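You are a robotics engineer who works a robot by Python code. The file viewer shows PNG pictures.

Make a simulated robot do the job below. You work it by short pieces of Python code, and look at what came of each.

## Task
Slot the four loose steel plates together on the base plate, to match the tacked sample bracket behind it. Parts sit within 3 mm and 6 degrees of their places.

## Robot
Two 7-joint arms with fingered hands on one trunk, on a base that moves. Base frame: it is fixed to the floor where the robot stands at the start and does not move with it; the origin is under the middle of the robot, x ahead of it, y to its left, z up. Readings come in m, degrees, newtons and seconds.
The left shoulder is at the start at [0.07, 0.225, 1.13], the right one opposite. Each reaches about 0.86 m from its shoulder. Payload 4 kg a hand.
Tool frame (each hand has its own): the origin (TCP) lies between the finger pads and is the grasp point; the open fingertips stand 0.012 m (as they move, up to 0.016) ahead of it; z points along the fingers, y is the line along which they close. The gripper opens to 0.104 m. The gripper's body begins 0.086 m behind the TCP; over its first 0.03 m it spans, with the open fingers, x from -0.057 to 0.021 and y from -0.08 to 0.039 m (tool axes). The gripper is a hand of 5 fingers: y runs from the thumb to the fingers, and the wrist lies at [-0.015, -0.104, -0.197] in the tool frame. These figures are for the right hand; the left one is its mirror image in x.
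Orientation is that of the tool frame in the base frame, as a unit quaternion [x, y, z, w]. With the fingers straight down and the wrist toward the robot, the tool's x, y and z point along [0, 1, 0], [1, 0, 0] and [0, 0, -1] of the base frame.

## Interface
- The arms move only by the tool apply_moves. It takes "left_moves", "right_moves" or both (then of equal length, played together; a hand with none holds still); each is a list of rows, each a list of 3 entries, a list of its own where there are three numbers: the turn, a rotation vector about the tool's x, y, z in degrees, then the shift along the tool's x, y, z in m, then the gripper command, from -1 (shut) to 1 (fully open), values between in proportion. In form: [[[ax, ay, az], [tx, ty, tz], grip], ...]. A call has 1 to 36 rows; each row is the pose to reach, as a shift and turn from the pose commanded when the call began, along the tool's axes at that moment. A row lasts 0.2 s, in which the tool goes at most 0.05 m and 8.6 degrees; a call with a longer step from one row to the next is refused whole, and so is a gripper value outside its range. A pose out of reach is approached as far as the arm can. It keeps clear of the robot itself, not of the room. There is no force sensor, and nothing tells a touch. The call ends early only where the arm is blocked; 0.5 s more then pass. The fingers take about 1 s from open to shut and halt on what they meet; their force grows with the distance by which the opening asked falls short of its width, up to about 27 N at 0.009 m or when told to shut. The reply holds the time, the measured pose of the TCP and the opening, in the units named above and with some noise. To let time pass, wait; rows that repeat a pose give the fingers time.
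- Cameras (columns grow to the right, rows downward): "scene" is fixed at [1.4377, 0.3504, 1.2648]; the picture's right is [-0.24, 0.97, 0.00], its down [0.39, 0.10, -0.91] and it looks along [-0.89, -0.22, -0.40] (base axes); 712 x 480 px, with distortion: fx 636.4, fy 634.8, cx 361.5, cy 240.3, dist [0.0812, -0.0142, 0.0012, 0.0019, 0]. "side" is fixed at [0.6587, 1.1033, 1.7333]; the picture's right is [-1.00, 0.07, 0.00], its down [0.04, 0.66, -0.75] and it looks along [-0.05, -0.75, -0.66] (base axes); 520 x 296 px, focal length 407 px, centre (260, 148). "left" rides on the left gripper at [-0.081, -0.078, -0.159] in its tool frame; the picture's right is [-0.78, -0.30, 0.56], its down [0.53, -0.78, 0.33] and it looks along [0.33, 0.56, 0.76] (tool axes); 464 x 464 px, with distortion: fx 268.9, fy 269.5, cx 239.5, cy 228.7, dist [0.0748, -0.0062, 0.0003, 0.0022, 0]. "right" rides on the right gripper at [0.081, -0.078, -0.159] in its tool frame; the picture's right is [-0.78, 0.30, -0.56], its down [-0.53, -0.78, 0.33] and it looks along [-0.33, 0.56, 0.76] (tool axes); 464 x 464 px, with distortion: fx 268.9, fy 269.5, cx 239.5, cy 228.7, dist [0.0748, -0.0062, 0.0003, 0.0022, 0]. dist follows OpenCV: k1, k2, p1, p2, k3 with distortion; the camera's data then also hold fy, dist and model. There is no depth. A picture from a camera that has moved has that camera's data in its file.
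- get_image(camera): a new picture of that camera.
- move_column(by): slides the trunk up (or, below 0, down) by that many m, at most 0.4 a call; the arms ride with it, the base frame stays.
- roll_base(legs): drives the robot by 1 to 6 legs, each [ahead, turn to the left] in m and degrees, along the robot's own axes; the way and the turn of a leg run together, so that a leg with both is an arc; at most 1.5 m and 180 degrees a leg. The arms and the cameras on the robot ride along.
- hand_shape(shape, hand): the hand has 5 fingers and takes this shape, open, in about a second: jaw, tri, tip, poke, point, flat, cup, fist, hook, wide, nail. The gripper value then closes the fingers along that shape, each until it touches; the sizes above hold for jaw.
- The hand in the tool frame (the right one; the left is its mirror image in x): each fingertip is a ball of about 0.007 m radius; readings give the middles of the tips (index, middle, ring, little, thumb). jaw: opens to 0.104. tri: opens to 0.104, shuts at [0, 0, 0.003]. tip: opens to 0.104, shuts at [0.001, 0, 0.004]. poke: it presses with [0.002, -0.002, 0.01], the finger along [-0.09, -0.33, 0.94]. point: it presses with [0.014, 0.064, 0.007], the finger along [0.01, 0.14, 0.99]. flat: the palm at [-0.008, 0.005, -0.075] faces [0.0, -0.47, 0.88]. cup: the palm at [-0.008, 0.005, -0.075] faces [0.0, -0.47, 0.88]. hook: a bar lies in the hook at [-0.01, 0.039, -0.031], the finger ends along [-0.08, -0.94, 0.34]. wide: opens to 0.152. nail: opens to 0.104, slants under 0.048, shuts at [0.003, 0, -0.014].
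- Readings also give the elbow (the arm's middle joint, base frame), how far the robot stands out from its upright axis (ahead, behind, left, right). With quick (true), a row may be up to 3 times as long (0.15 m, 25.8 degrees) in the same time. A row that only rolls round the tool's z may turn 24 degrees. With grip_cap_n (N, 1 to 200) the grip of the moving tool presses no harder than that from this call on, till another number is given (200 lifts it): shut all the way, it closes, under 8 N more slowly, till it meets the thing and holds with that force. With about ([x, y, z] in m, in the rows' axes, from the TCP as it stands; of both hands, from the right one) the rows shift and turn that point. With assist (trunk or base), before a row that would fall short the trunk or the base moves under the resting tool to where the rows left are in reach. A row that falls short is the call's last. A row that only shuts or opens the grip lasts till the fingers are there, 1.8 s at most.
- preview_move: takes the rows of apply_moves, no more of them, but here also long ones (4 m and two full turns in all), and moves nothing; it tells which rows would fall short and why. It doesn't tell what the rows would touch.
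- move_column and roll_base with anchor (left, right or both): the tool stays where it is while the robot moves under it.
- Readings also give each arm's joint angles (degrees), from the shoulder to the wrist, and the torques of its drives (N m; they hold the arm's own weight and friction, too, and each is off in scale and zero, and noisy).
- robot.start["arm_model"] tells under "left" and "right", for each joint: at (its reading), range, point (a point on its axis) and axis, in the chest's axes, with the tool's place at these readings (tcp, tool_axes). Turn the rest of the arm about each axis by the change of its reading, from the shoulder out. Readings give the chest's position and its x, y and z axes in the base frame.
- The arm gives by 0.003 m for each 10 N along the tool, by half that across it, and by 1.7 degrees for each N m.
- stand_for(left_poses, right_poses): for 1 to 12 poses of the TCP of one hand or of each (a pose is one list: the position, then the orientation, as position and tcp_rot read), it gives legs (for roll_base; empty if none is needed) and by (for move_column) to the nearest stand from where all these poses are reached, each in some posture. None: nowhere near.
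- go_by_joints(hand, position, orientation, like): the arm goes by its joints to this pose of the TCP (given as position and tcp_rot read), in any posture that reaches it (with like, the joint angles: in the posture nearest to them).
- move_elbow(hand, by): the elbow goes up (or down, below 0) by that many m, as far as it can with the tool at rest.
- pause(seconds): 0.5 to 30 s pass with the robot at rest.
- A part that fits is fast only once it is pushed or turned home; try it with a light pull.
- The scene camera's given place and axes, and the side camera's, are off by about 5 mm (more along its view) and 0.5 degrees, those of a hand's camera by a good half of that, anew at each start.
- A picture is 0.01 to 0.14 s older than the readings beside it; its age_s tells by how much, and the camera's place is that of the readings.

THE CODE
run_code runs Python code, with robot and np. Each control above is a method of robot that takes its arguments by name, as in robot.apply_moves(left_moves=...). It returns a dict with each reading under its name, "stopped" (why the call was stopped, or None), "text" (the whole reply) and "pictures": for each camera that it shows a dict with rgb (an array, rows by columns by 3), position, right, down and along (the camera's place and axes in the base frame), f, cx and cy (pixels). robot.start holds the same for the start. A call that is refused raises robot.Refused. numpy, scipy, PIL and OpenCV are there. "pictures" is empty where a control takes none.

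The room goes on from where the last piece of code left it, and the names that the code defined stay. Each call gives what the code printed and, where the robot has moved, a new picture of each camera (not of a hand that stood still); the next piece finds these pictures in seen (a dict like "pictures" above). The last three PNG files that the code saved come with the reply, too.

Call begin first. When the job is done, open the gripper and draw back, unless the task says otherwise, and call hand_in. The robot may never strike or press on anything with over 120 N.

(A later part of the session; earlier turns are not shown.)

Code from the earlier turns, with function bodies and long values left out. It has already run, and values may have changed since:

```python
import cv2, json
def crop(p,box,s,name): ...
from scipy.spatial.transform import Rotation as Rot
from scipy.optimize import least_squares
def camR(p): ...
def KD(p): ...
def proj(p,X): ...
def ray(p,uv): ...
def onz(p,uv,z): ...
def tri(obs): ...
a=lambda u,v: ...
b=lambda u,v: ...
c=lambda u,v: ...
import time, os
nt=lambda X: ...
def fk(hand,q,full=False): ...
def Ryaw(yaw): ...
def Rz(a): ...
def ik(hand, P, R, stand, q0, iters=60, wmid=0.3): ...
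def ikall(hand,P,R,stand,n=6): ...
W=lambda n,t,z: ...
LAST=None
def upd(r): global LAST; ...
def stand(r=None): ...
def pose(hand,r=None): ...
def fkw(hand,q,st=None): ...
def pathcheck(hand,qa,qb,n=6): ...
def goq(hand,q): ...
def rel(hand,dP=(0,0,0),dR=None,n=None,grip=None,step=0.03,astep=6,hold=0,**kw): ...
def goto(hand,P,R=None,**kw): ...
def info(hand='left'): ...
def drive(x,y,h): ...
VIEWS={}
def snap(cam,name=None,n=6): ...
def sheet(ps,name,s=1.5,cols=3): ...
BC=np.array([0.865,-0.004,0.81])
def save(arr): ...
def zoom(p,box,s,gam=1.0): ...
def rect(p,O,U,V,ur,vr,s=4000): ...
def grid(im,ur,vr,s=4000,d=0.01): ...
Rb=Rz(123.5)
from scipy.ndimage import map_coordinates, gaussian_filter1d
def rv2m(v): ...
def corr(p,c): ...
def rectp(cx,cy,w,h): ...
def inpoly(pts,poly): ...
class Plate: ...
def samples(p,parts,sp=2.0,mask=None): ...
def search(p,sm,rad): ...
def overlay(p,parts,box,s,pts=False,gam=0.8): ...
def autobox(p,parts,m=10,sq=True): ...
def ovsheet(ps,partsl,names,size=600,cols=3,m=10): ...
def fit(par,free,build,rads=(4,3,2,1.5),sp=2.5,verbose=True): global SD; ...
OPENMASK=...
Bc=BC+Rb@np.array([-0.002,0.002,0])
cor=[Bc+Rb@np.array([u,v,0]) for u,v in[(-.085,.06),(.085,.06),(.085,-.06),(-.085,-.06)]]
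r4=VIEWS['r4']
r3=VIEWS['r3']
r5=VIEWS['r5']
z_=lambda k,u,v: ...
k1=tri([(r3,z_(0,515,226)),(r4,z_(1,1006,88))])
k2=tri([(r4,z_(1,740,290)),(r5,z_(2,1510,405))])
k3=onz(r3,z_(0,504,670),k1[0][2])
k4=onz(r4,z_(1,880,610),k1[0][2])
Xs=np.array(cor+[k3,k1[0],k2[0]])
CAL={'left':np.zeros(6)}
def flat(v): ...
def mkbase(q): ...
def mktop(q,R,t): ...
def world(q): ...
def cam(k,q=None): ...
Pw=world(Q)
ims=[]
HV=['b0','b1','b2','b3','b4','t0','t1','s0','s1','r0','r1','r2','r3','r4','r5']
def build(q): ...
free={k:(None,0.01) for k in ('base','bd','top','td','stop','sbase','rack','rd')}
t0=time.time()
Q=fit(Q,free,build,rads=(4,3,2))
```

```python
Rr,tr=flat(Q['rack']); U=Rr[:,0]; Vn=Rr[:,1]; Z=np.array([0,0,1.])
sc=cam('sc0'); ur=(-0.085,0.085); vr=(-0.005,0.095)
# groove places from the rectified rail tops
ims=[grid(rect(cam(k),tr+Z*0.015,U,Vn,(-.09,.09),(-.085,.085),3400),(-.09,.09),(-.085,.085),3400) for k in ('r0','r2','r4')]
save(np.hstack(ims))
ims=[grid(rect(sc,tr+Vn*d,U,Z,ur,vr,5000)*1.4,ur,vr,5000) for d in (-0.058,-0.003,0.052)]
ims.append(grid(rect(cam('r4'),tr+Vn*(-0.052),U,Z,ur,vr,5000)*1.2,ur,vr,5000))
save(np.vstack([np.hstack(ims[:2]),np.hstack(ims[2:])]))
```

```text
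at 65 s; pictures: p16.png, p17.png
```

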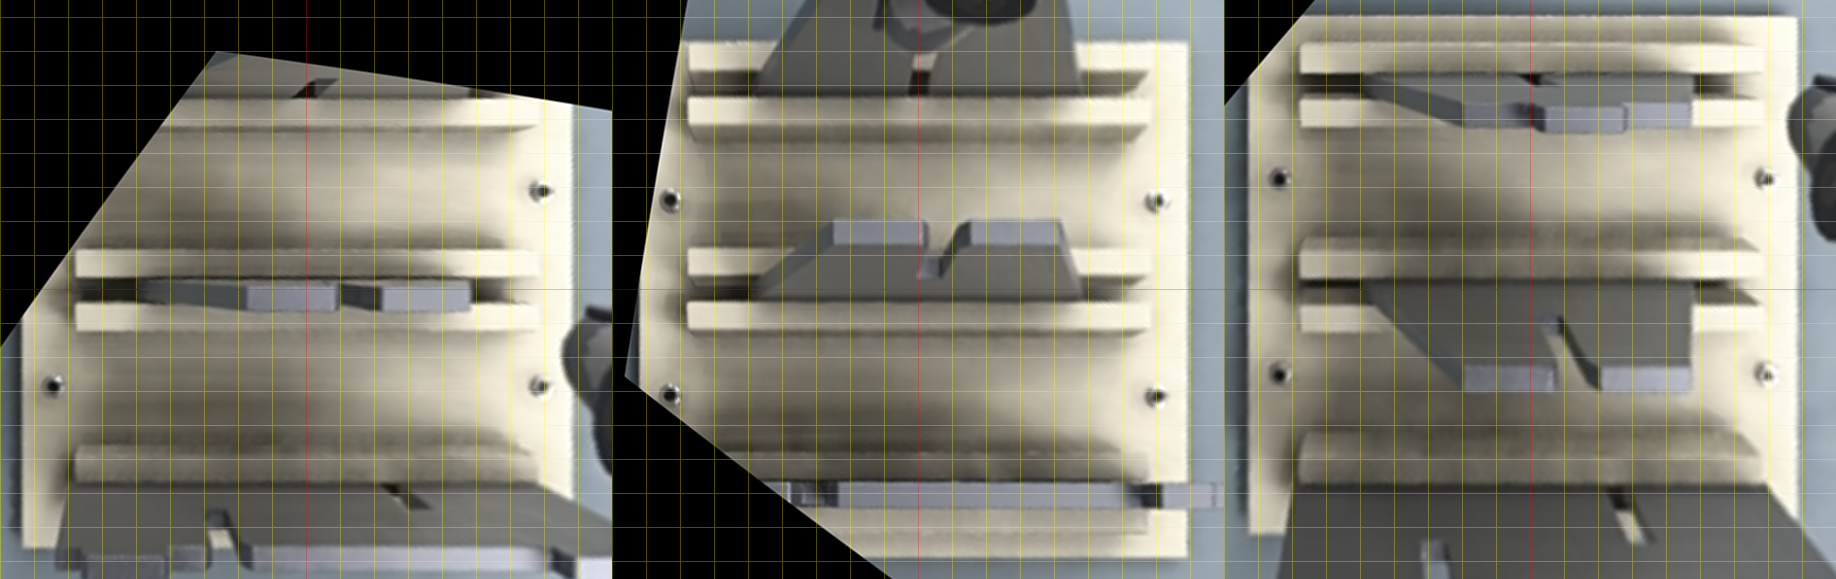

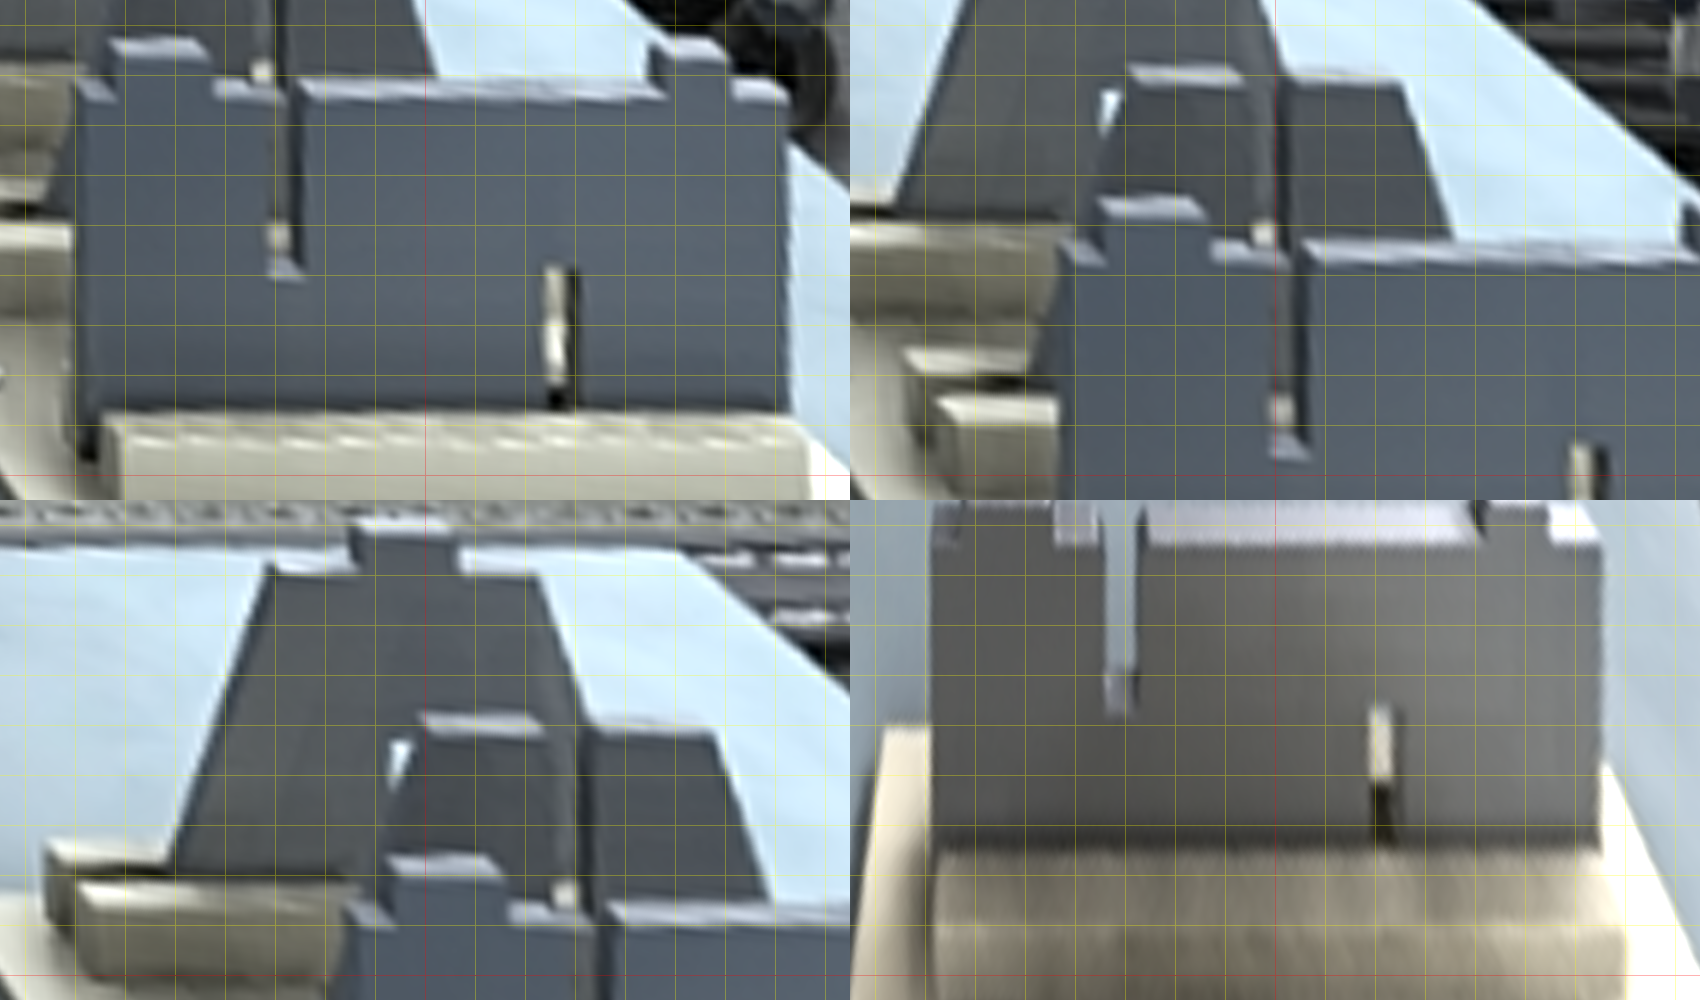

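```python
def upright(v):  # x,y,z,yaw,lean about own length,tip in own plane
    R=Rot.from_euler('z',v[3]).as_matrix()@np.array([[1,0,0],[0,0,-1],[0,1,0.]])@Rot.from_euler('xz',[v[4],v[5]]).as_matrix(); return R,v[:3]
def mkweb(q,R,t):
    T,H,ht,hb,sw=q['cd']; L,x1,w1,x2,w2,xs,xb,ys,yb,b1,bw1,b2,bw2=q['wd']; s=sw/2;c=0.0012
    o=[(-L/2,0),(b1-bw1/2,0),(b1-bw1/2,-hb),(b1+bw1/2,-hb),(b1+bw1/2,0),(xb-s-c,0),(xb-s,2*c),(xb-s,yb),(xb+s,yb),(xb+s,2*c),(xb+s+c,0),(b2-bw2/2,0),(b2-bw2/2,-hb),(b2+bw2/2,-hb),(b2+bw2/2,0),(L/2,0),
       (L/2,H),(x2+w2/2,H),(x2+w2/2,H+ht),(x2-w2/2,H+ht),(x2-w2/2,H),(xs+s+c,H),(xs+s,H-2*c),(xs+s,ys),(xs-s,ys),(xs-s,H-2*c),(xs-s-c,H),(x1+w1/2,H),(x1+w1/2,H+ht),(x1-w1/2,H+ht),(x1-w1/2,H),(-L/2,H)]
    return Plate(o,-T/2,T/2,R,t)
def mkrib(q,R,t,kind):
    T,H,ht,hb,sw=q['cd']; B,Tp,h0,b,bw,wt,ya,yb=q['ribd']; s=sw/2;c=0.0012
    o=[(-B,0),(-b-bw/2,0),(-b-bw/2,-hb),(-b+bw/2,-hb),(-b+bw/2,0)]
    if kind=='B': o+=[(-s-c,0),(-s,2*c),(-s,yb),(s,yb),(s,2*c),(s+c,0)]
    o+=[(b-bw/2,0),(b-bw/2,-hb),(b+bw/2,-hb),(b+bw/2,0),(B,0),(B,h0),(Tp,H)]
    o+=[(wt/2,H),(wt/2,H+ht),(-wt/2,H+ht),(-wt/2,H)] if kind=='B' else [(s+c,H),(s,H-2*c),(s,ya),(-s,ya),(-s,H-2*c),(-s-c,H)]
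    o+=[(-Tp,H),(-B,h0)]
    return Plate(o,-T/2,T/2,R,t)
def rails(q):
    R,t=flat(q['rack']); L,w,g,h,sp=q['raild']; P={}
    for i,v in enumerate((-sp,0,sp)):
        for sg in (-1,1): P['rail%d%d'%(i,sg)]=Plate(rectp(0,v+sg*(g+w)/2,L,w),0,h,R,t,fit=False)
    return P
def world2(q):
    P=world(q); P.update(rails(q))
    P['web']=mkweb(q,*upright(q['web'])); P['A']=mkrib(q,*upright(q['A']),'A'); P['B']=mkrib(q,*upright(q['B']),'B')
    R,t=flat(q['sbase']); yw=q['sbase'][3]
    P['sweb']=mkweb(q,*upright(np.r_[t,yw+np.pi,0,0])); P['sA']=mkrib(q,*upright(np.r_[t-R[:,0]*q['bd'][5],yw+np.pi/2,0,0]),'A'); P['sB']=mkrib(q,*upright(np.r_[t-R[:,0]*q['bd'][4],yw+np.pi/2,0,0]),'B')
    return P
Q.update(cd=np.array([.006,.070,.008,.008,.007]),wd=np.array([.138,-.054,.0195,.052,.0135,-.03,.025,.0345,.0355,-.054,.0135,.052,.0195]),ribd=np.array([.05,.027,.005,.034,.015,.0195,.0345,.0355]),raild=np.array([.134,.008,.0075,.0165,.06]))
Q['rd'][2]=0.004; yw=Q['rack'][3]
for k,v in (('web',-.06),('A',0),('B',.06)): Q[k]=np.r_[tr+Vn*v+Z*0.008,yw,0,0]
def build(q):
    P=world2(q); return [(cam(k,q),P) for k in HV+['sc0','sd0']]
free.update({k:(None,[.003]*3+[.02]*3) for k in ('web','A','B')})
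free.update({k:(None,0.002) for k in ('cd','wd','ribd')})
t0=time.time(); Q=fit(Q,free,build,rads=(3,2,1.5,1.5)); print(time.time()-t0)
for k in free:
    if k[:2]!='v_': print(k,(Q[k]*1000).round(1))
Pw=world2(Q)
ovsheet([cam(k) for k in ('sc0','r0','r2','r3','r4','r5')],[Pw]*6,['web','A','B'],size=640)
```

```text
n 9461 wrms 0.24 inl 0.92
37.435813903808594
base [ 863.5   -7.   809.4 2158.6]
bd [170.4 120.    6.1  16.3 -30.1  25.1  34.1 -54.1  14.4  52.2  20.3   9.3]
top [ 719.5  -88.7  819.3 5138.5]
td [149.3  54.    6.5 -52.3  15.4  54.2  20.4  29.9  20.2   5.9]
stop [ 644.5  142.7  885.9 1777.7]
sbase [ 644.3  142.9  808.9 1780.1]
rack [ 622.3  416.5  805.5 1997.6]
rd [170.1 160.1   0.1]
left [-0.2  0.1  1.5 -4.4  4.2 -7.9]
scene [ 3.  -5.6 -4.2  0.9 -7.8  6.8]
side [ 0.1 -0.1  1.4 -3.5  1.5 -0.9]
web [ 676.8  440.9  813.6 1996.4    6.2    2.4]
A [ 622.6  416.5  813.5 1996.    -1.4    0.6]
B [ 567.4  391.5  813.3 1998.5    7.3    2. ]
cd [ 5.8 70.3  7.9  7.9  7.1]
wd [139.2 -54.   18.6  52.4  13.5 -29.9  25.2  35.4  36.3 -54.   13.5  52.   19.5]
ribd [49.7 25.6  0.8 34.3 15.1 18.1 34.  35.6]
at 65 s; pictures: p18.png
```

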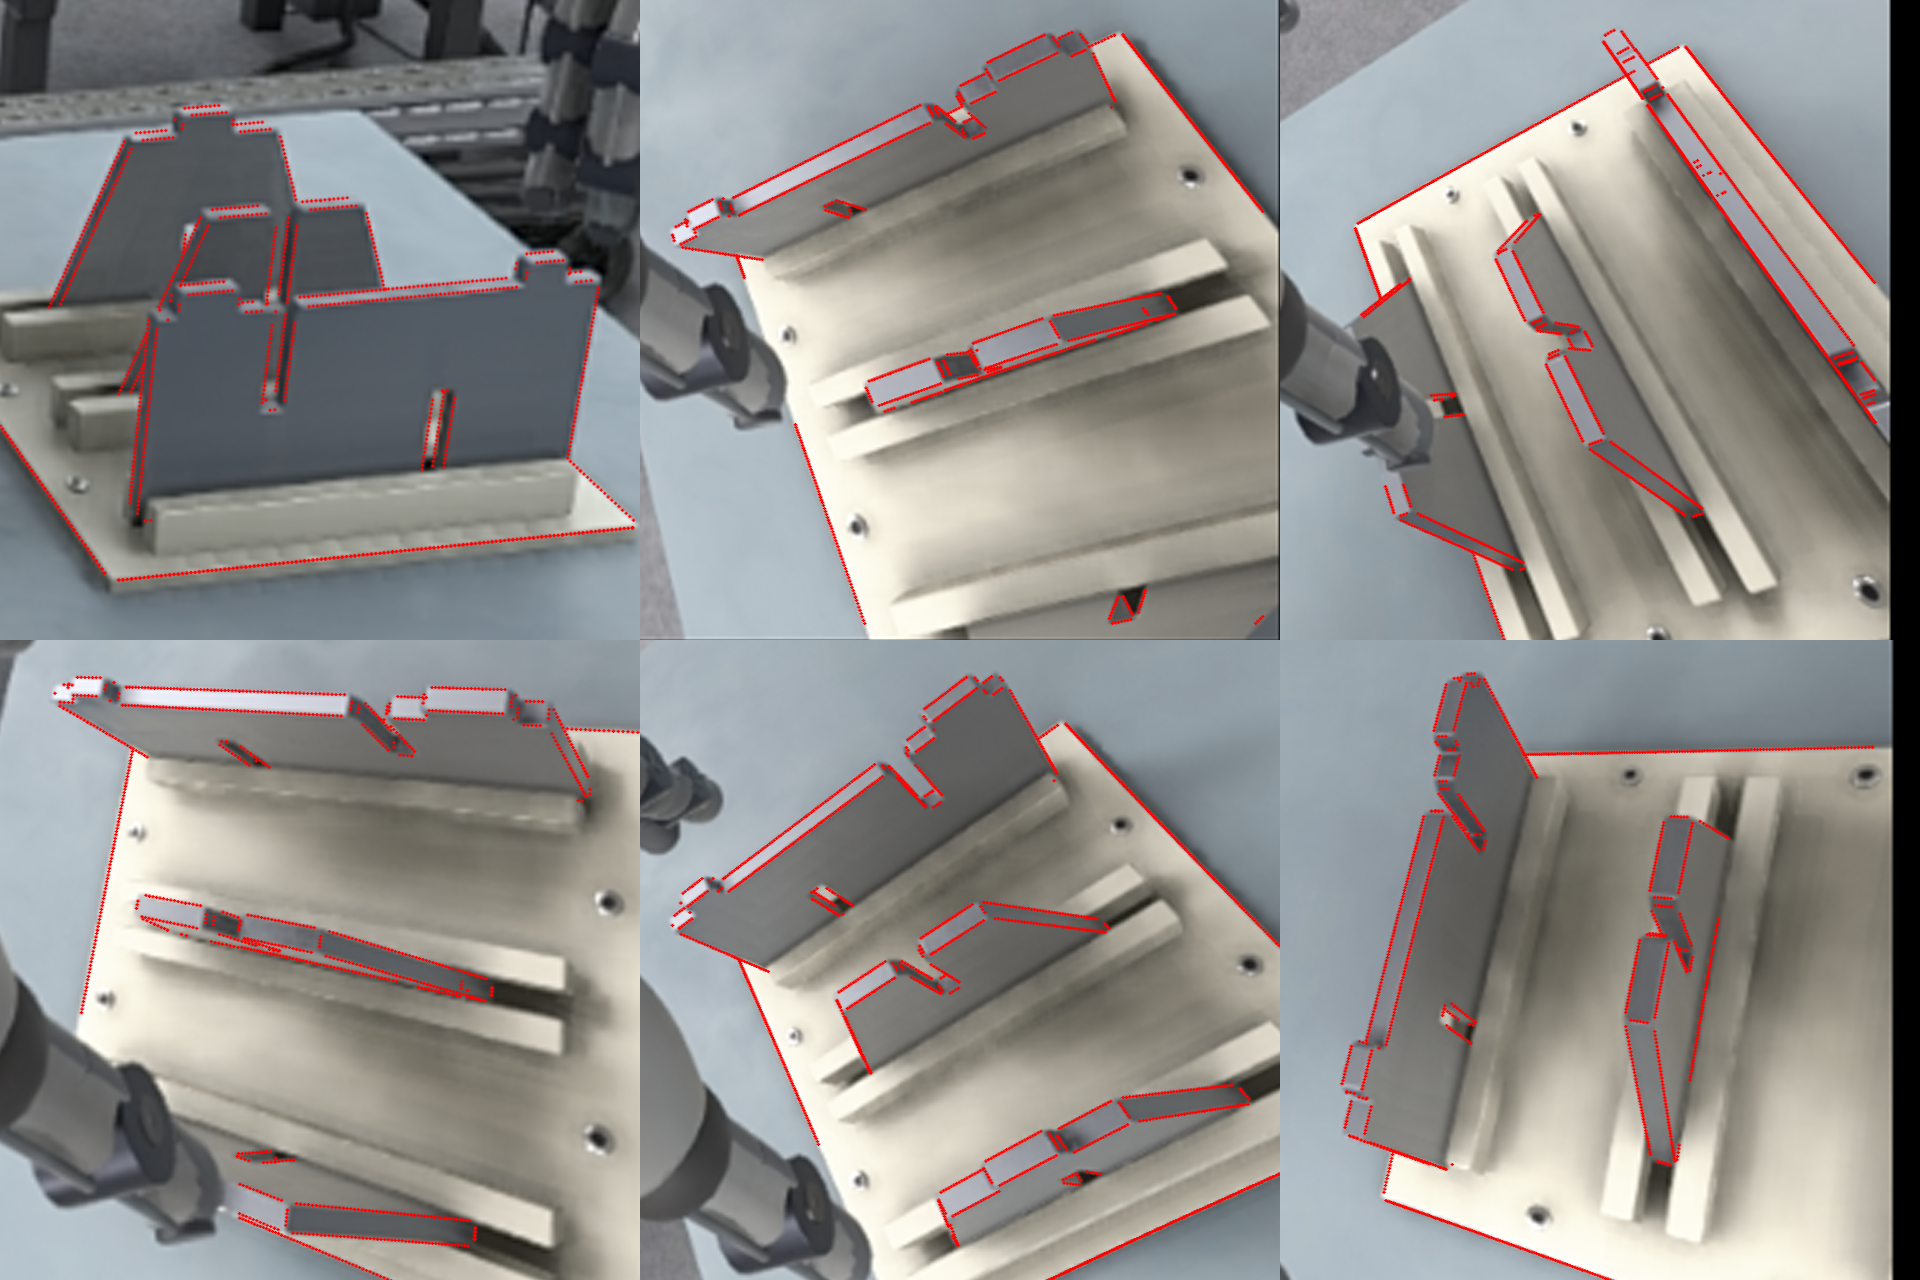

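```python
import pickle
yawR=np.degrees(Q['A'][3])-90
Atop=Q['A'][:3]+Z*0.070
goto('left',Atop+Z*0.06,Ryaw(yawR)); info()
def grip(g,hand='left',hold=3,**kw): return rel(hand,grip=g,n=1,hold=hold,**kw)
g_of=lambda w:w/0.052-1
ims=[]
for shp in ('tri','jaw'):
    upd(robot.hand_shape(shape=shp,hand='left'))
    for w in (0.03,0.006):
        r=grip(g_of(w)); print(shp,w,r['left_grip_width'],r['left_fingertips'])
        ims.append(np.vstack([zoom(snap('scene',n=2),(490,90,690,290),2.3,0.8),zoom(snap('left',n=2),(120,160,350,390),2,0.8)]))
save(np.hstack(ims)); info()
```

```text
left p [0.6256 0.4162 0.9442] nt [0.7417 0.1206] yaw 24.7 z [ 0.001  0.002 -1.   ] q [48.4, 109.6, -125.7, 136.9, -24.5, -52.8, 132.6] elb [0.65 0.3  1.4 ] w 0.1035
tri 0.03 0.0311 [[-0.0089, 0.0219, 0.0039], [0.0087, 0.0219, 0.0022], [0.0247, -0.0063, -0.0548], [0.0361, -0.008, -0.0619], [-0.0001, -0.0226, 0.0031]]
Traceback (most recent call last):
  File "code24", line 13, in <module>
    ims.append(np.vstack([zoom(snap('scene',n=2),(490,90,690,290),2.3,0.8),zoom(snap('left',n=2),(120,160,350,390),2,0.8)]))
               ~~~~~~~~~^^^^^^^^^^^^^^^^^^^^^^^^^^^^^^^^^^^^^^^^^^^^^^^^^^^^^^^^^^^^^^^^^^^^^^^^^^^^^^^^^^^^^^^^^^^^^^^^^^^
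ValueError: all the input array dimensions except for the concatenation axis must match exactly, but along dimension 1, the array at index 0 has size 459 and the array at index 1 has size 460
at 71 s; pictures: scene, left, side
```

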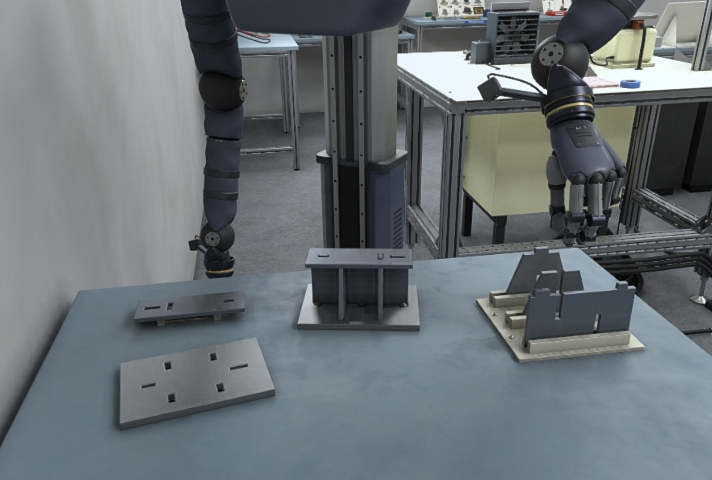

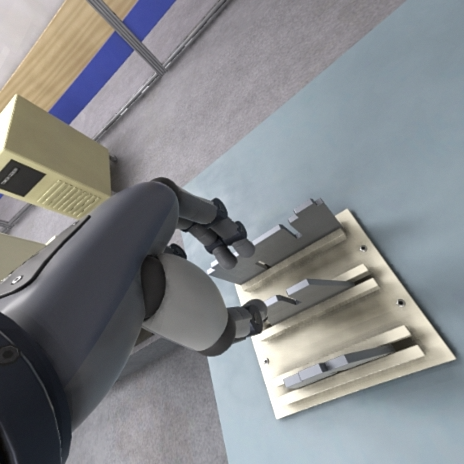

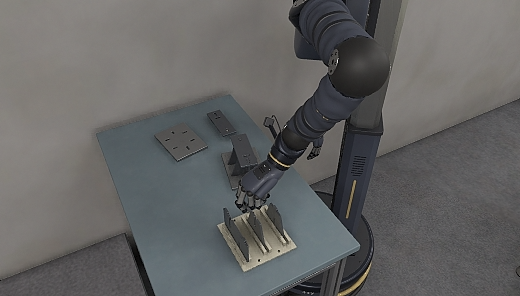

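```python
r=grip(g_of(0.006)); print(r['left_grip_width'],r['left_fingertips'])
p1=snap('left',n=3);p2=snap('scene',n=3)
save(np.hstack([zoom(p2,(490,90,690,290),4,0.8),zoom(p1,(130,170,330,370),4,0.8)]))
r=grip(g_of(0.034)); print(r['left_grip_width'],r['left_fingertips'])
def tcpcam(k):
    """tool pose as the picture's camera data give it"""
    p=VIEWS[k] if isinstance(k,str) else k
    U_,_,Vt=np.linalg.svd(camR(p)); R=(U_@Vt).T@CT_R.T; return p['position']-R@CT_t,R
ts=[];Rs=[]
for k in HV:
    p=VIEWS[k];P,R=p['tcp']; ts.append(R.T@(p['position']-P)); Rs.append(R.T@camR(p).T)
CT_t=np.mean(ts,0); RR=Rot.from_matrix(Rs); CT_R=RR.mean().as_matrix()
print(CT_t,np.std(ts,0),np.degrees((RR*RR.mean().inv()).as_rotvec().std(0)))
for k in HV:
    P,R=tcpcam(k); print(k,((P-VIEWS[k]['tcp'][0])*1000).round(1))
```

```text
0.0056 [[-0.0088, 0.0098, 0.0045], [0.0081, 0.0092, 0.0041], [0.0247, -0.0063, -0.0548], [0.0361, -0.008, -0.0619], [-0.0008, -0.0103, 0.0029]]
0.0323 [[-0.009, 0.0233, 0.0036], [0.0089, 0.0244, 0.0038], [0.0247, -0.0063, -0.0548], [0.0361, -0.008, -0.0619], [0.0, -0.0253, 0.0026]]
[-0.0805 -0.079  -0.1603] [0.0011 0.0013 0.0007] [0.1172 0.0801 0.052 ]
b0 [-1.6  0.2 -0.4]
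b1 [ 0.2  1.1 -0.5]
b2 [-1.5  1.1 -0.5]
b3 [-0.3  1.2 -0.4]
b4 [0.1 2.3 0.6]
t0 [-1.4  1.1 -0.5]
t1 [-2.9  0.3  0.1]
s0 [-1.1  0.7 -0.8]
s1 [-1.1 -0.4 -0.1]
r0 [ 0.5 -0.5  0.5]
r1 [-0.2  1.6 -0.2]
r2 [-1.4  3.6 -0.5]
r3 [0.8 1.  1.2]
r4 [-0.8  1.7  1.4]
r5 [ 0.1  0.1 -0. ]
at 74 s; pictures: scene, side, p19.png
```

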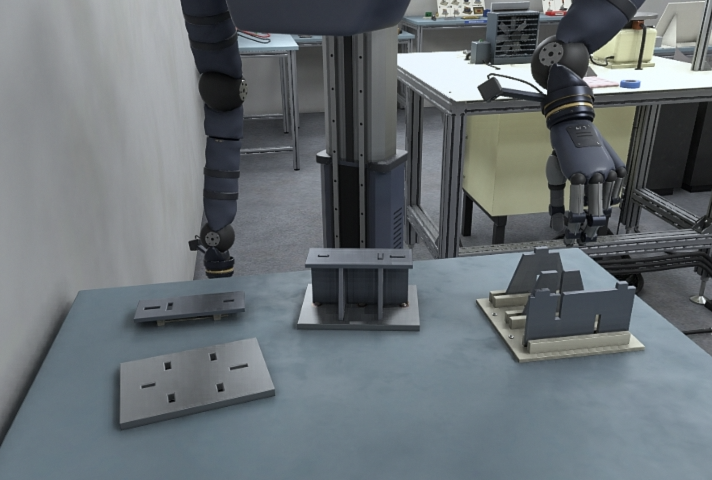

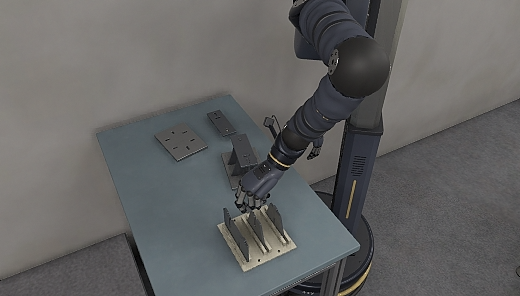

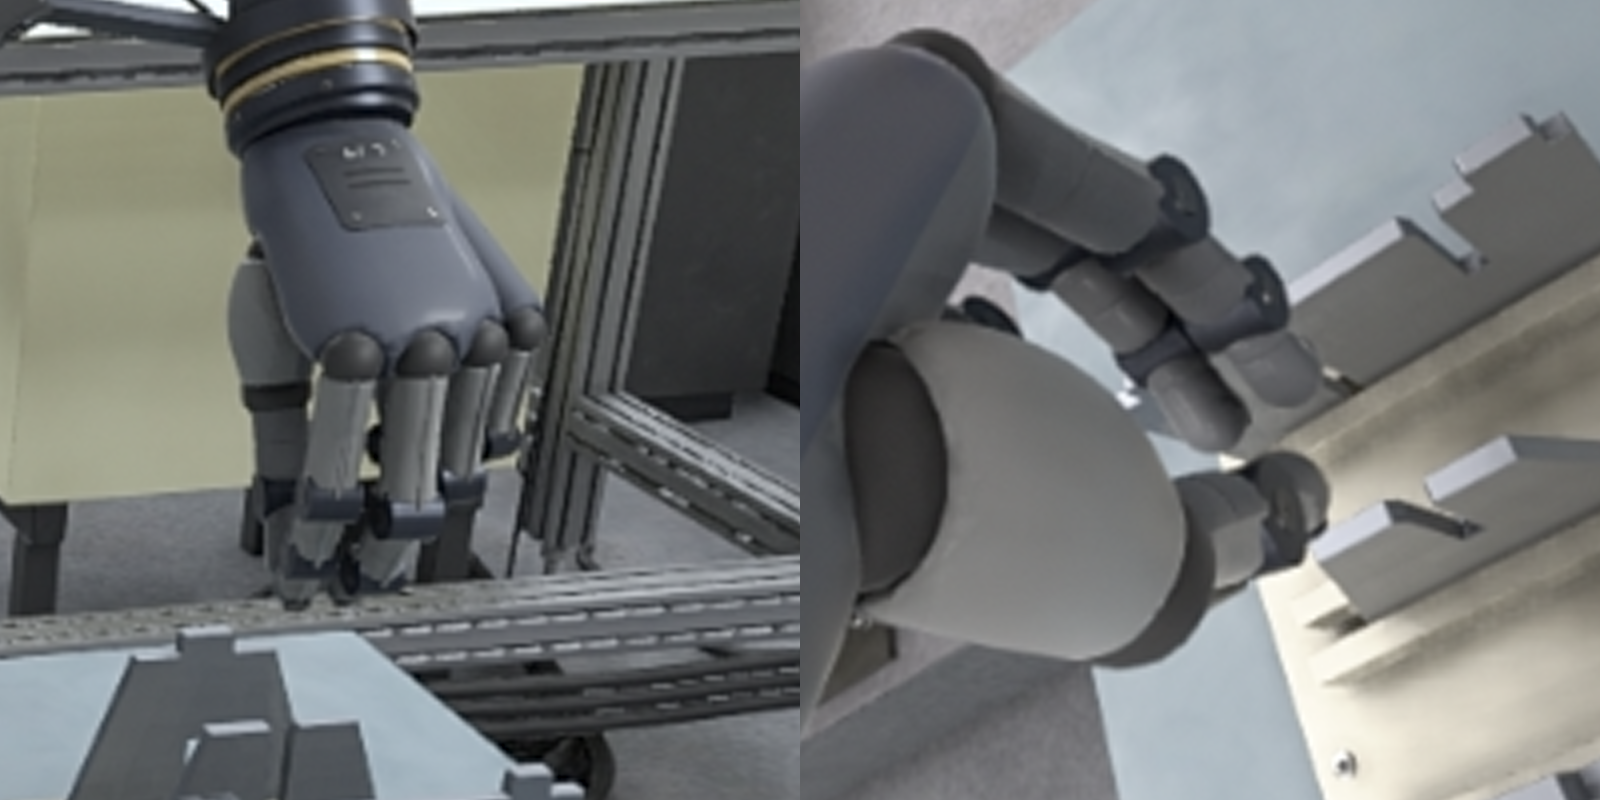

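```python
A_=[];b_=[]
for k in HV:
    p=VIEWS[k];P,_=p['tcp'];R=tcpcam(k)[1]; A_.append(np.c_[R,np.eye(3)[:,:2]]); b_.append(p['position']-P)
x=np.linalg.lstsq(np.vstack(A_),np.concatenate(b_),rcond=None)[0]; print(x,np.std(np.vstack(A_)@x-np.concatenate(b_)))
CT_t=np.array([-0.0808,-0.0783,-0.1595])
def tp():
    p=robot.get_image(camera='left')['pictures']['left']
    for k in ('position','right','down','along'): p[k]=np.array(p[k],float)
    return tcpcam(p)
def fine(P,R,it=2,**kw):
    for i in range(it):
        p,r=tp(); d=P-p; dr=R@r.T
        if i and np.linalg.norm(d)<0.0003 and Rot.from_matrix(dr).magnitude()<0.003: break
        rel('left',d,dr,**kw)
        if LAST['stopped']: break
    p,r=tp(); print('err mm',((p-P)*1000).round(2),'deg',Rot.from_matrix(r@R.T).as_rotvec(degrees=True).round(2))
fine(Atop+Z*0.02,Ryaw(yawR),it=3,step=0.015); info()
fine(Atop-Z*0.015,Ryaw(yawR),it=2,step=0.008); info()
p1=snap('left',n=3);p2=snap('scene',n=3)
save(np.hstack([zoom(p2,(490,200,630,340),6,0.8),zoom(p1,(180,200,348,368),5,0.8)]))
```

```text
[-0.0815 -0.0782 -0.1603 -0.0012  0.0016] 0.0006842891275640479
err mm [-0.68  0.45  2.22] deg [ 0.04 -0.09  0.23]
left p [0.6241 0.4155 0.9039] nt [0.74   0.1206] yaw 24.5 z [ 0.001  0.002 -1.   ] q [42.1, 99.4, -125.4, 130.9, -28.6, -58.0, 141.7] elb [0.69 0.29 1.37] w 0.0323
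err mm [ 1.19 -0.02 -0.01] deg [-0.08  0.24 -0.14]
left p [0.6236 0.4147 0.8685] nt [0.7392 0.12  ] yaw 24.2 z [-0.002 -0.003 -1.   ] q [40.9, 91.8, -127.0, 124.5, -29.4, -59.9, 146.7] elb [0.71 0.27 1.34] w 0.0323
at 78 s; pictures: scene, left, side, p20.png
```

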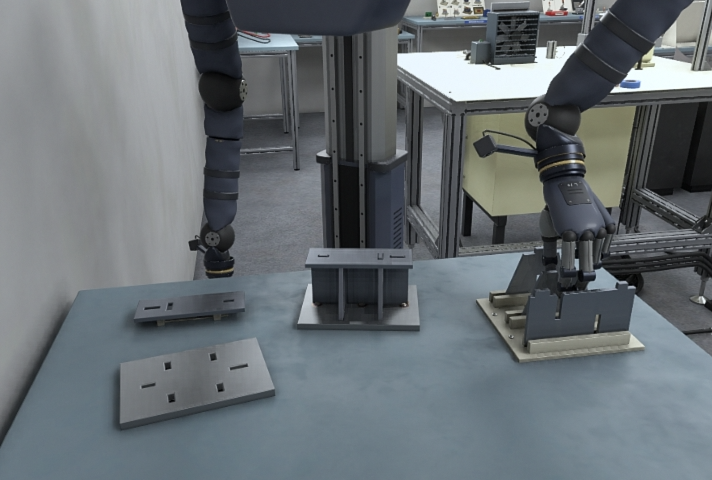

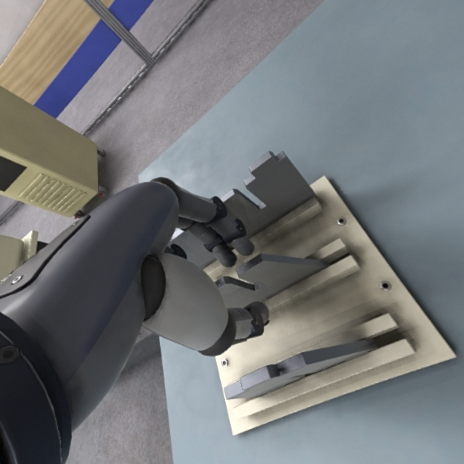

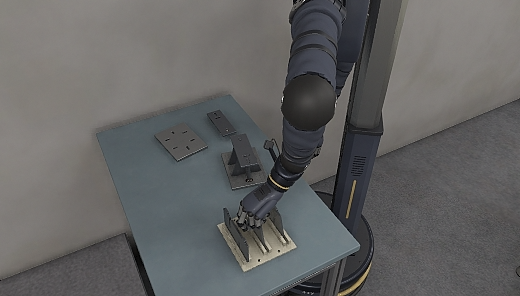

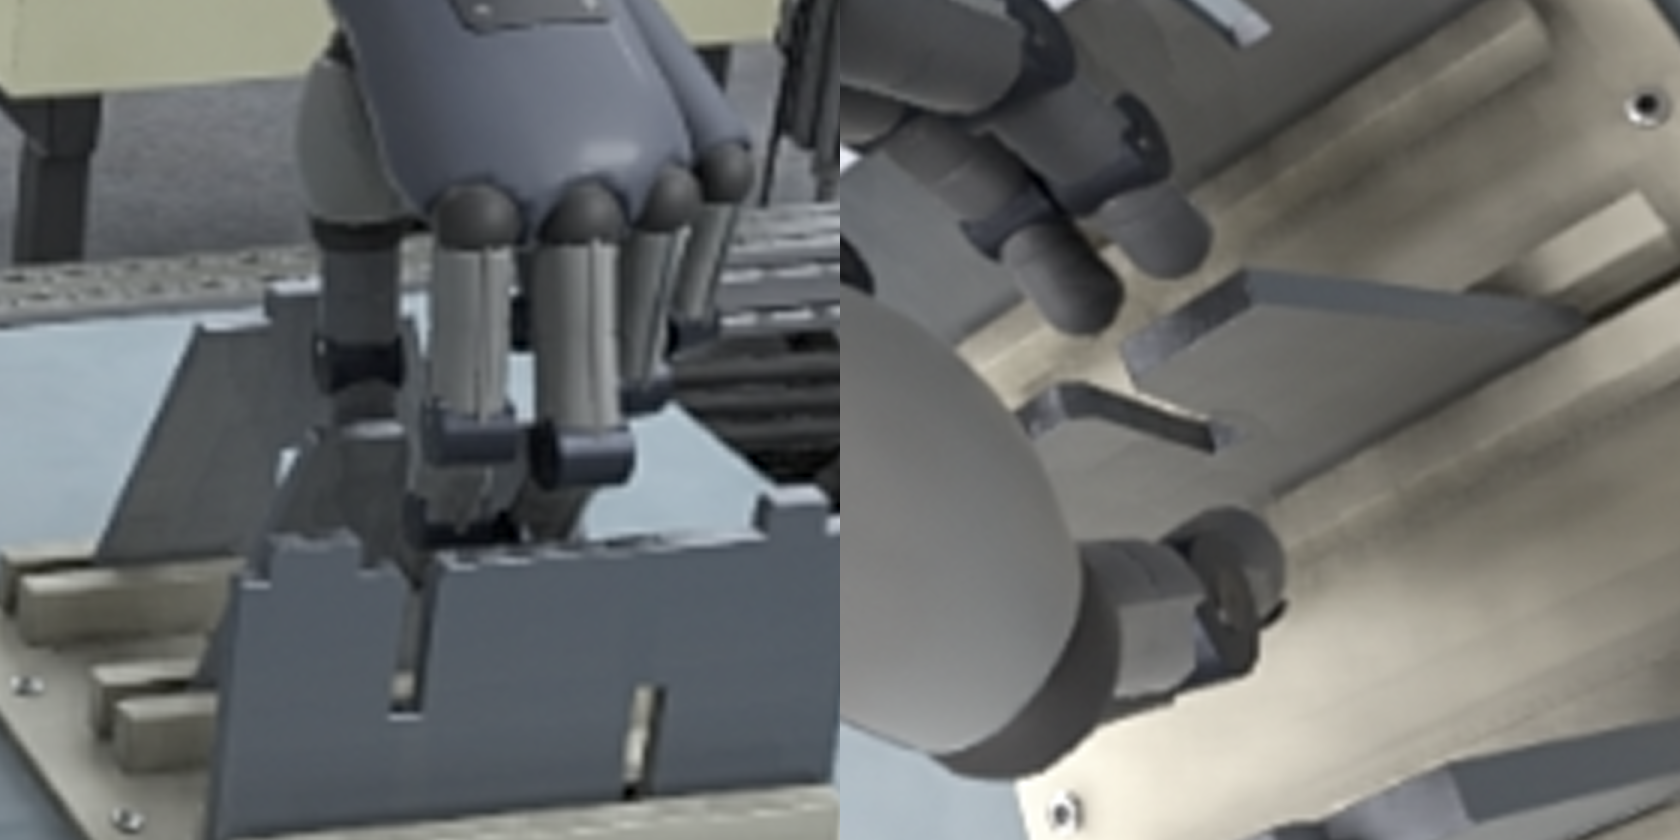

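```python
def st():
    p,r=tp(); print('tp',(p*1000).round(1),'w',LAST['left_grip_width'],'tq',LAST['left_joint torques']); return p,r
st()
grip(g_of(0.014)); st()
r=grip(-1,hold=5); st(); print(r['left_fingertips'])
rel('left',Z*0.008,step=0.004); st()
rel('left',Z*0.017,step=0.006); st(); print(LAST['left_fingertips'])
p1=snap('left',n=3);p2=snap('scene',n=3)
save(np.hstack([zoom(p2,(490,200,630,340),6,0.8),zoom(p1,(180,200,348,368),5,0.8)]))
```

```text
tp [623.8 416.5 868.5] w 0.0323 tq [0.15, 10.2, 1.42, 2.48, -0.43, -0.71, 0.27]
tp [625.  416.3 867.8] w 0.0147 tq [0.57, 10.14, 1.47, 2.79, -0.36, -0.83, 0.25]
tp [624.5 416.2 869.1] w 0.0 tq [1.43, 9.75, 2.84, 2.66, -0.86, -1.05, 0.21]
[[-0.0085, 0.0012, 0.001], [0.0079, 0.0017, 0.0015], [0.0257, -0.0049, -0.0646], [0.0367, -0.0051, -0.0706], [-0.0019, -0.006, 0.0023]]
tp [622.1 417.4 877.4] w 0.0 tq [1.38, 10.92, 2.7, 2.59, -0.9, -1.35, 0.22]
tp [622.9 417.8 893.7] w 0.0 tq [-0.12, 10.08, 2.08, 3.11, -0.6, -0.9, 0.25]
[[-0.0088, 0.0001, 0.0012], [0.0093, 0.0025, 0.0015], [0.0251, -0.0042, -0.0654], [0.0367, -0.0051, -0.0706], [-0.0008, -0.0052, 0.0014]]
at 84 s; pictures: scene, left, side, p21.png
```

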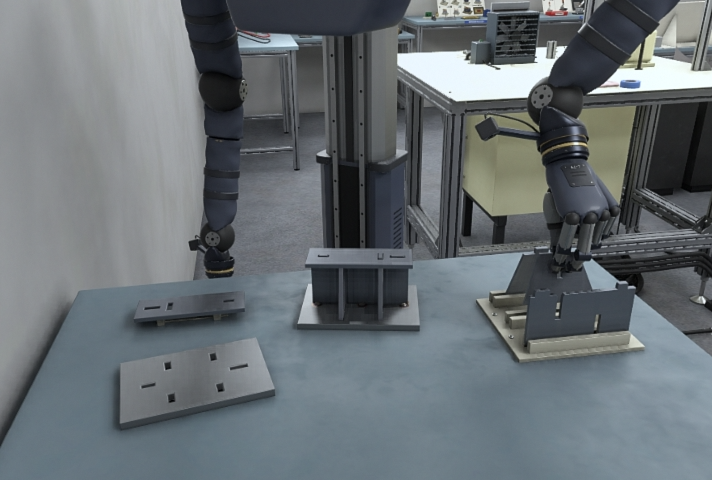

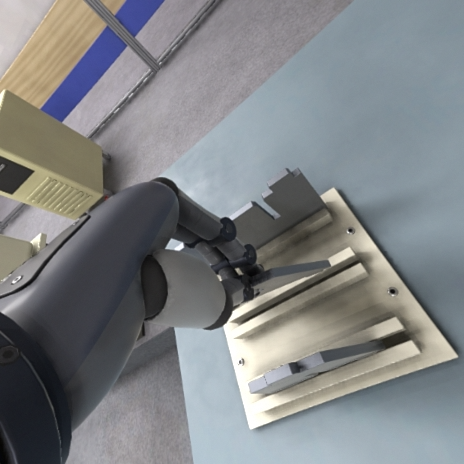

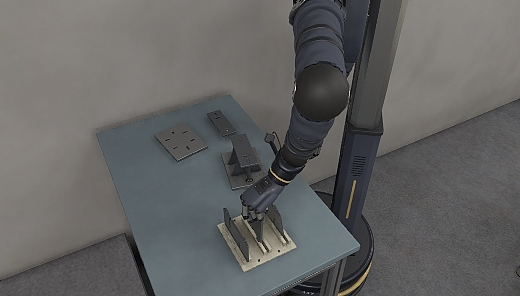

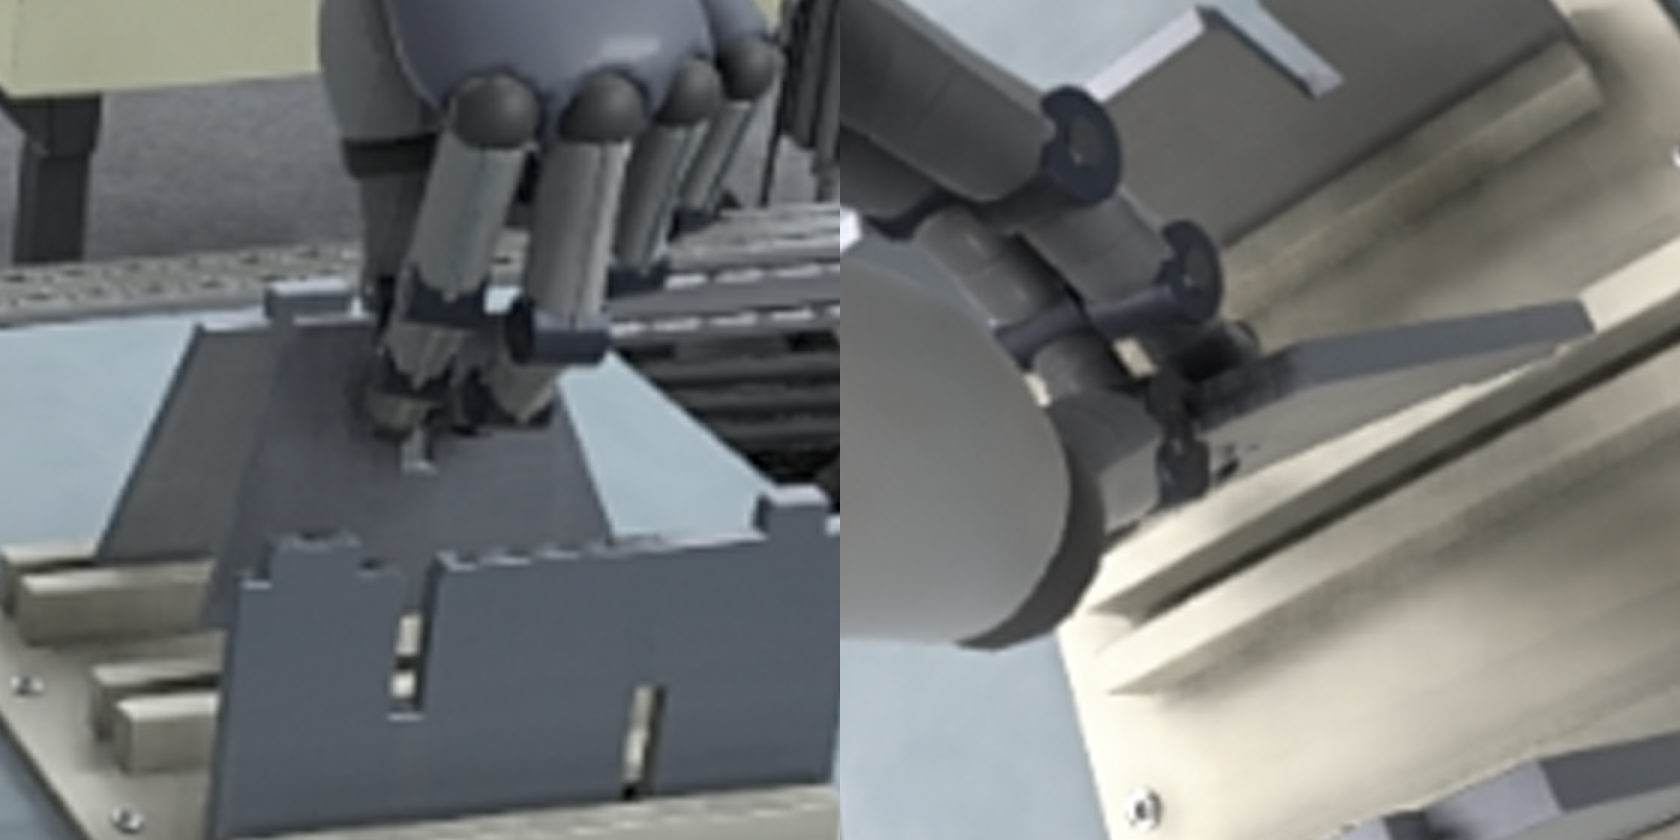

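```python
SHUTMASK=[(0,270),(60,228),(110,188),(165,172),(222,208),(240,226),(262,248),(270,270),(262,290),(252,306),(232,322),(205,336),(140,335),(75,435),(70,464),(0,464)]
def handmask(p,P,R):
    """outline of the fingers and palm in a fixed camera"""
    pts=[]
    for c_,r_ in [((-.009,.012,.002),.010),((.009,.012,.002),.010),((0,-.012,.002),.010),((-.009,.035,-.025),.012),((.012,.04,-.025),.012),((0,-.04,-.04),.014),((.04,.03,-.05),.015),((-.01,.04,-.08),.02),((.04,.03,-.09),.02),((0,-.05,-.1),.03)]:
        X=P+R@np.array(c_); u=proj(p,X)[0]; rr=r_*p['f']/((X-p['position'])@p['along'])
        pts+=[u+rr*np.array([np.cos(a_),np.sin(a_)]) for a_ in np.arange(0,6.28,0.6)]
    return cv2.convexHull(np.array(pts,np.float32))[:,0]
VN=[0]
def look(n=4,side=False,mask=None):
    VN[0]+=1; ks=['L%d'%VN[0],'S%d'%VN[0]]+(['D%d'%VN[0]] if side else [])
    p=snap('left',ks[0],n); p['masks']=[SHUTMASK if mask is None else mask]; P,R=tcpcam(p)
    for k,c_ in zip(ks[1:],('scene','side')):
        s=snap(c_,k,n); s['masks']=[handmask(cam(k),P,R)]
    return ks
def mk(kind,q,R,t): return mkweb(q,R,t) if kind=='web' else mktop(q,R,t) if kind=='top' else mkrib(q,R,t,kind)
def describe(R,t):
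    yaw=np.degrees(np.arctan2(R[1,0],R[0,0])); e=Rot.from_matrix(upright(np.r_[t,np.radians(yaw),0,0])[0].T@R).as_euler('xzy',degrees=True)
    return 't %s yaw %.2f lean %.2f tip %.2f'%((t*1000).round(1),yaw,e[0],e[1])
ks=look(side=True); P,R=tcpcam(ks[0])
OCC={k:v for k,v in world2(Q).items() if k in('web','B','rack') or k[:4]=='rail'}
ims=[]
for lean in (-12,12):
    Rm=upright(np.r_[0,0,0,Q['A'][3],np.radians(lean),0])[0]; t=P-Z*0.002-Rm@np.array([0,0.052,0])
    PP=dict(OCC,A=mk('A',Q,Rm,t)); ovsheet([cam(k) for k in ks],[PP]*3,['A'],size=500)
```

```text
at 84 s; pictures: p22.png, p23.png
```

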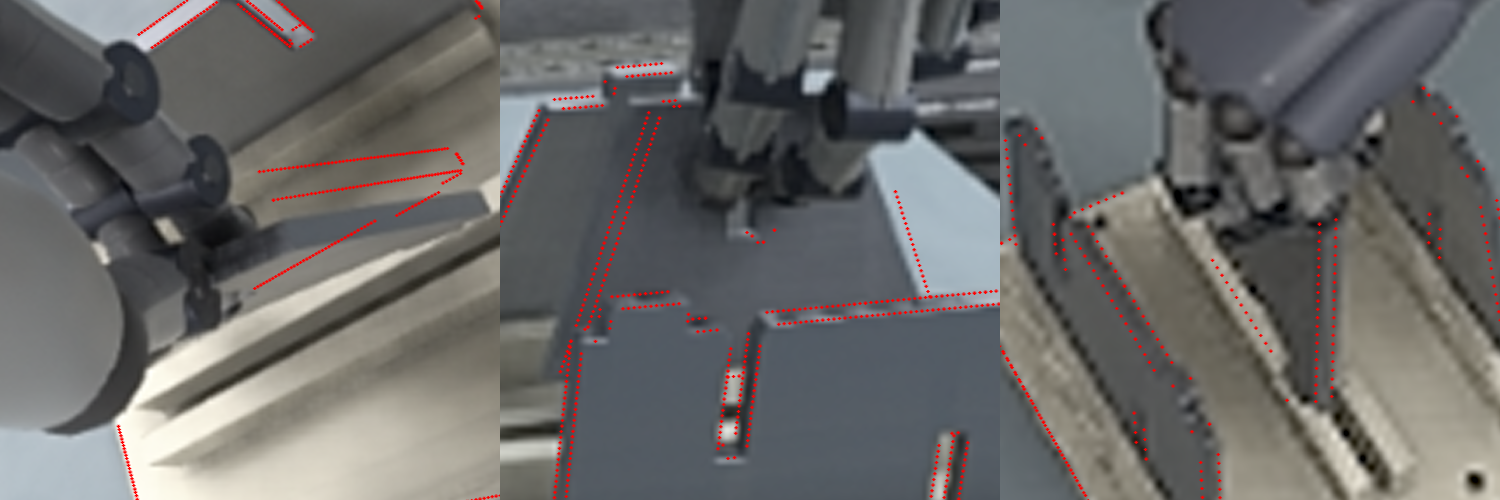

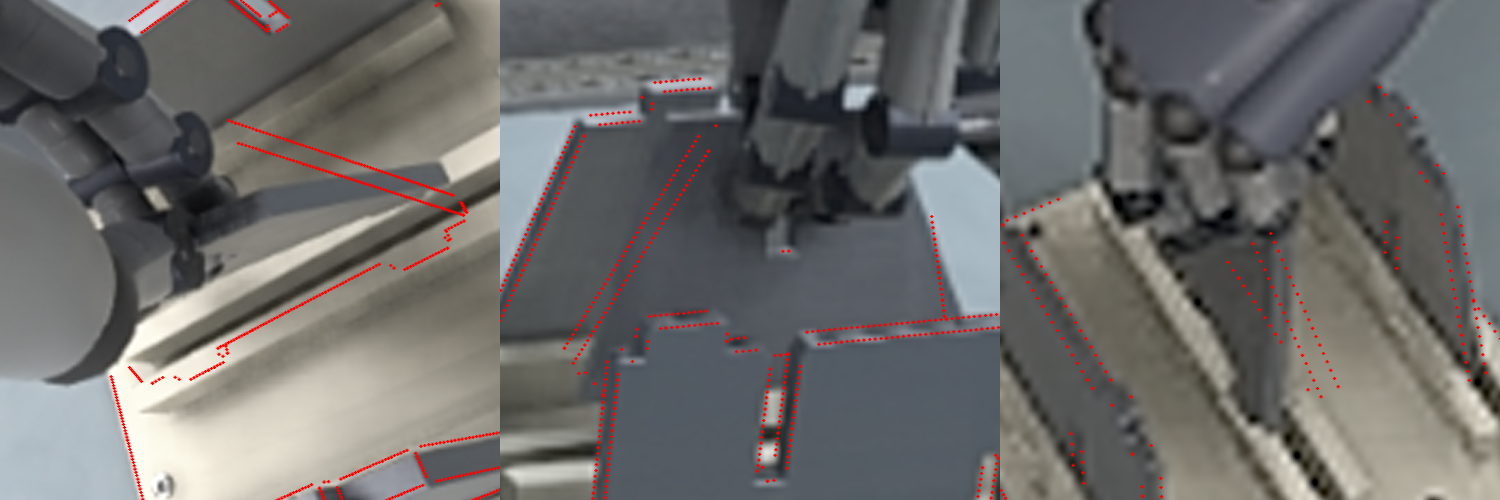

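```python
def fitpose(kind,ks,R0,t0,occ,rads=(4,3,2,1.5,1.5),show=True,sig=[.01]*3+[.2]*3,size=600,verbose=True):
    occ={k:Plate(v.out,v.z0,v.z1,v.R,v.t,v.holes,v.hd,False) for k,v in occ.items()}; cams=[cam(k) for k in ks]
    def build(q):
        PP=dict(occ); PP[kind]=mk(kind,Q,rv2m(q['x'][3:])@R0,t0+q['x'][:3]); return [(c_,PP) for c_ in cams]
    q=fit({'x':np.zeros(6)},{'x':(0,sig)},build,rads,sp=1.5,verbose=verbose)
    R,t=rv2m(q['x'][3:])@R0,t0+q['x'][:3]
    if verbose: print('sd',(SD['x']*1000).round(1))
    if show: ovsheet(cams,[build(q)[0][1]]*len(cams),[kind],size=size)
    return R,t
Rm=upright(np.r_[0,0,0,Q['A'][3],np.radians(-12),0])[0]; t=P-Z*0.002-Rm@np.array([0,0.052,0])-R[:,1]*0.007
RA,tA=fitpose('A',ks,Rm,t,OCC); print(describe(RA,tA))
tips=np.array(LAST['left_fingertips'])@R.T+P
print(((tips-tA)@RA*1000).round(1))
p1=snap('left',n=8);p2=snap('scene',n=8)
save(np.hstack([zoom(p2,(535,235,595,295),14,0.6),zoom(p1,(215,245,285,315),12,0.6)]))
```

```text
n 264 wrms 0.34 inl 0.81
sd [ 0.2  0.3  0.4 13.   6.1  7.3]
t [627.7 419.1 839.3] yaw 110.64 lean -9.11 tip 4.04
[[ -4.5  53.7   4.3]
 [ 13.6  51.9   5.3]
 [ 33.6 118.    7.8]
 [ 45.5 122.5   6.9]
 [  3.1  53.8  -1.5]]
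at 84 s; pictures: p24.png, p25.png
```

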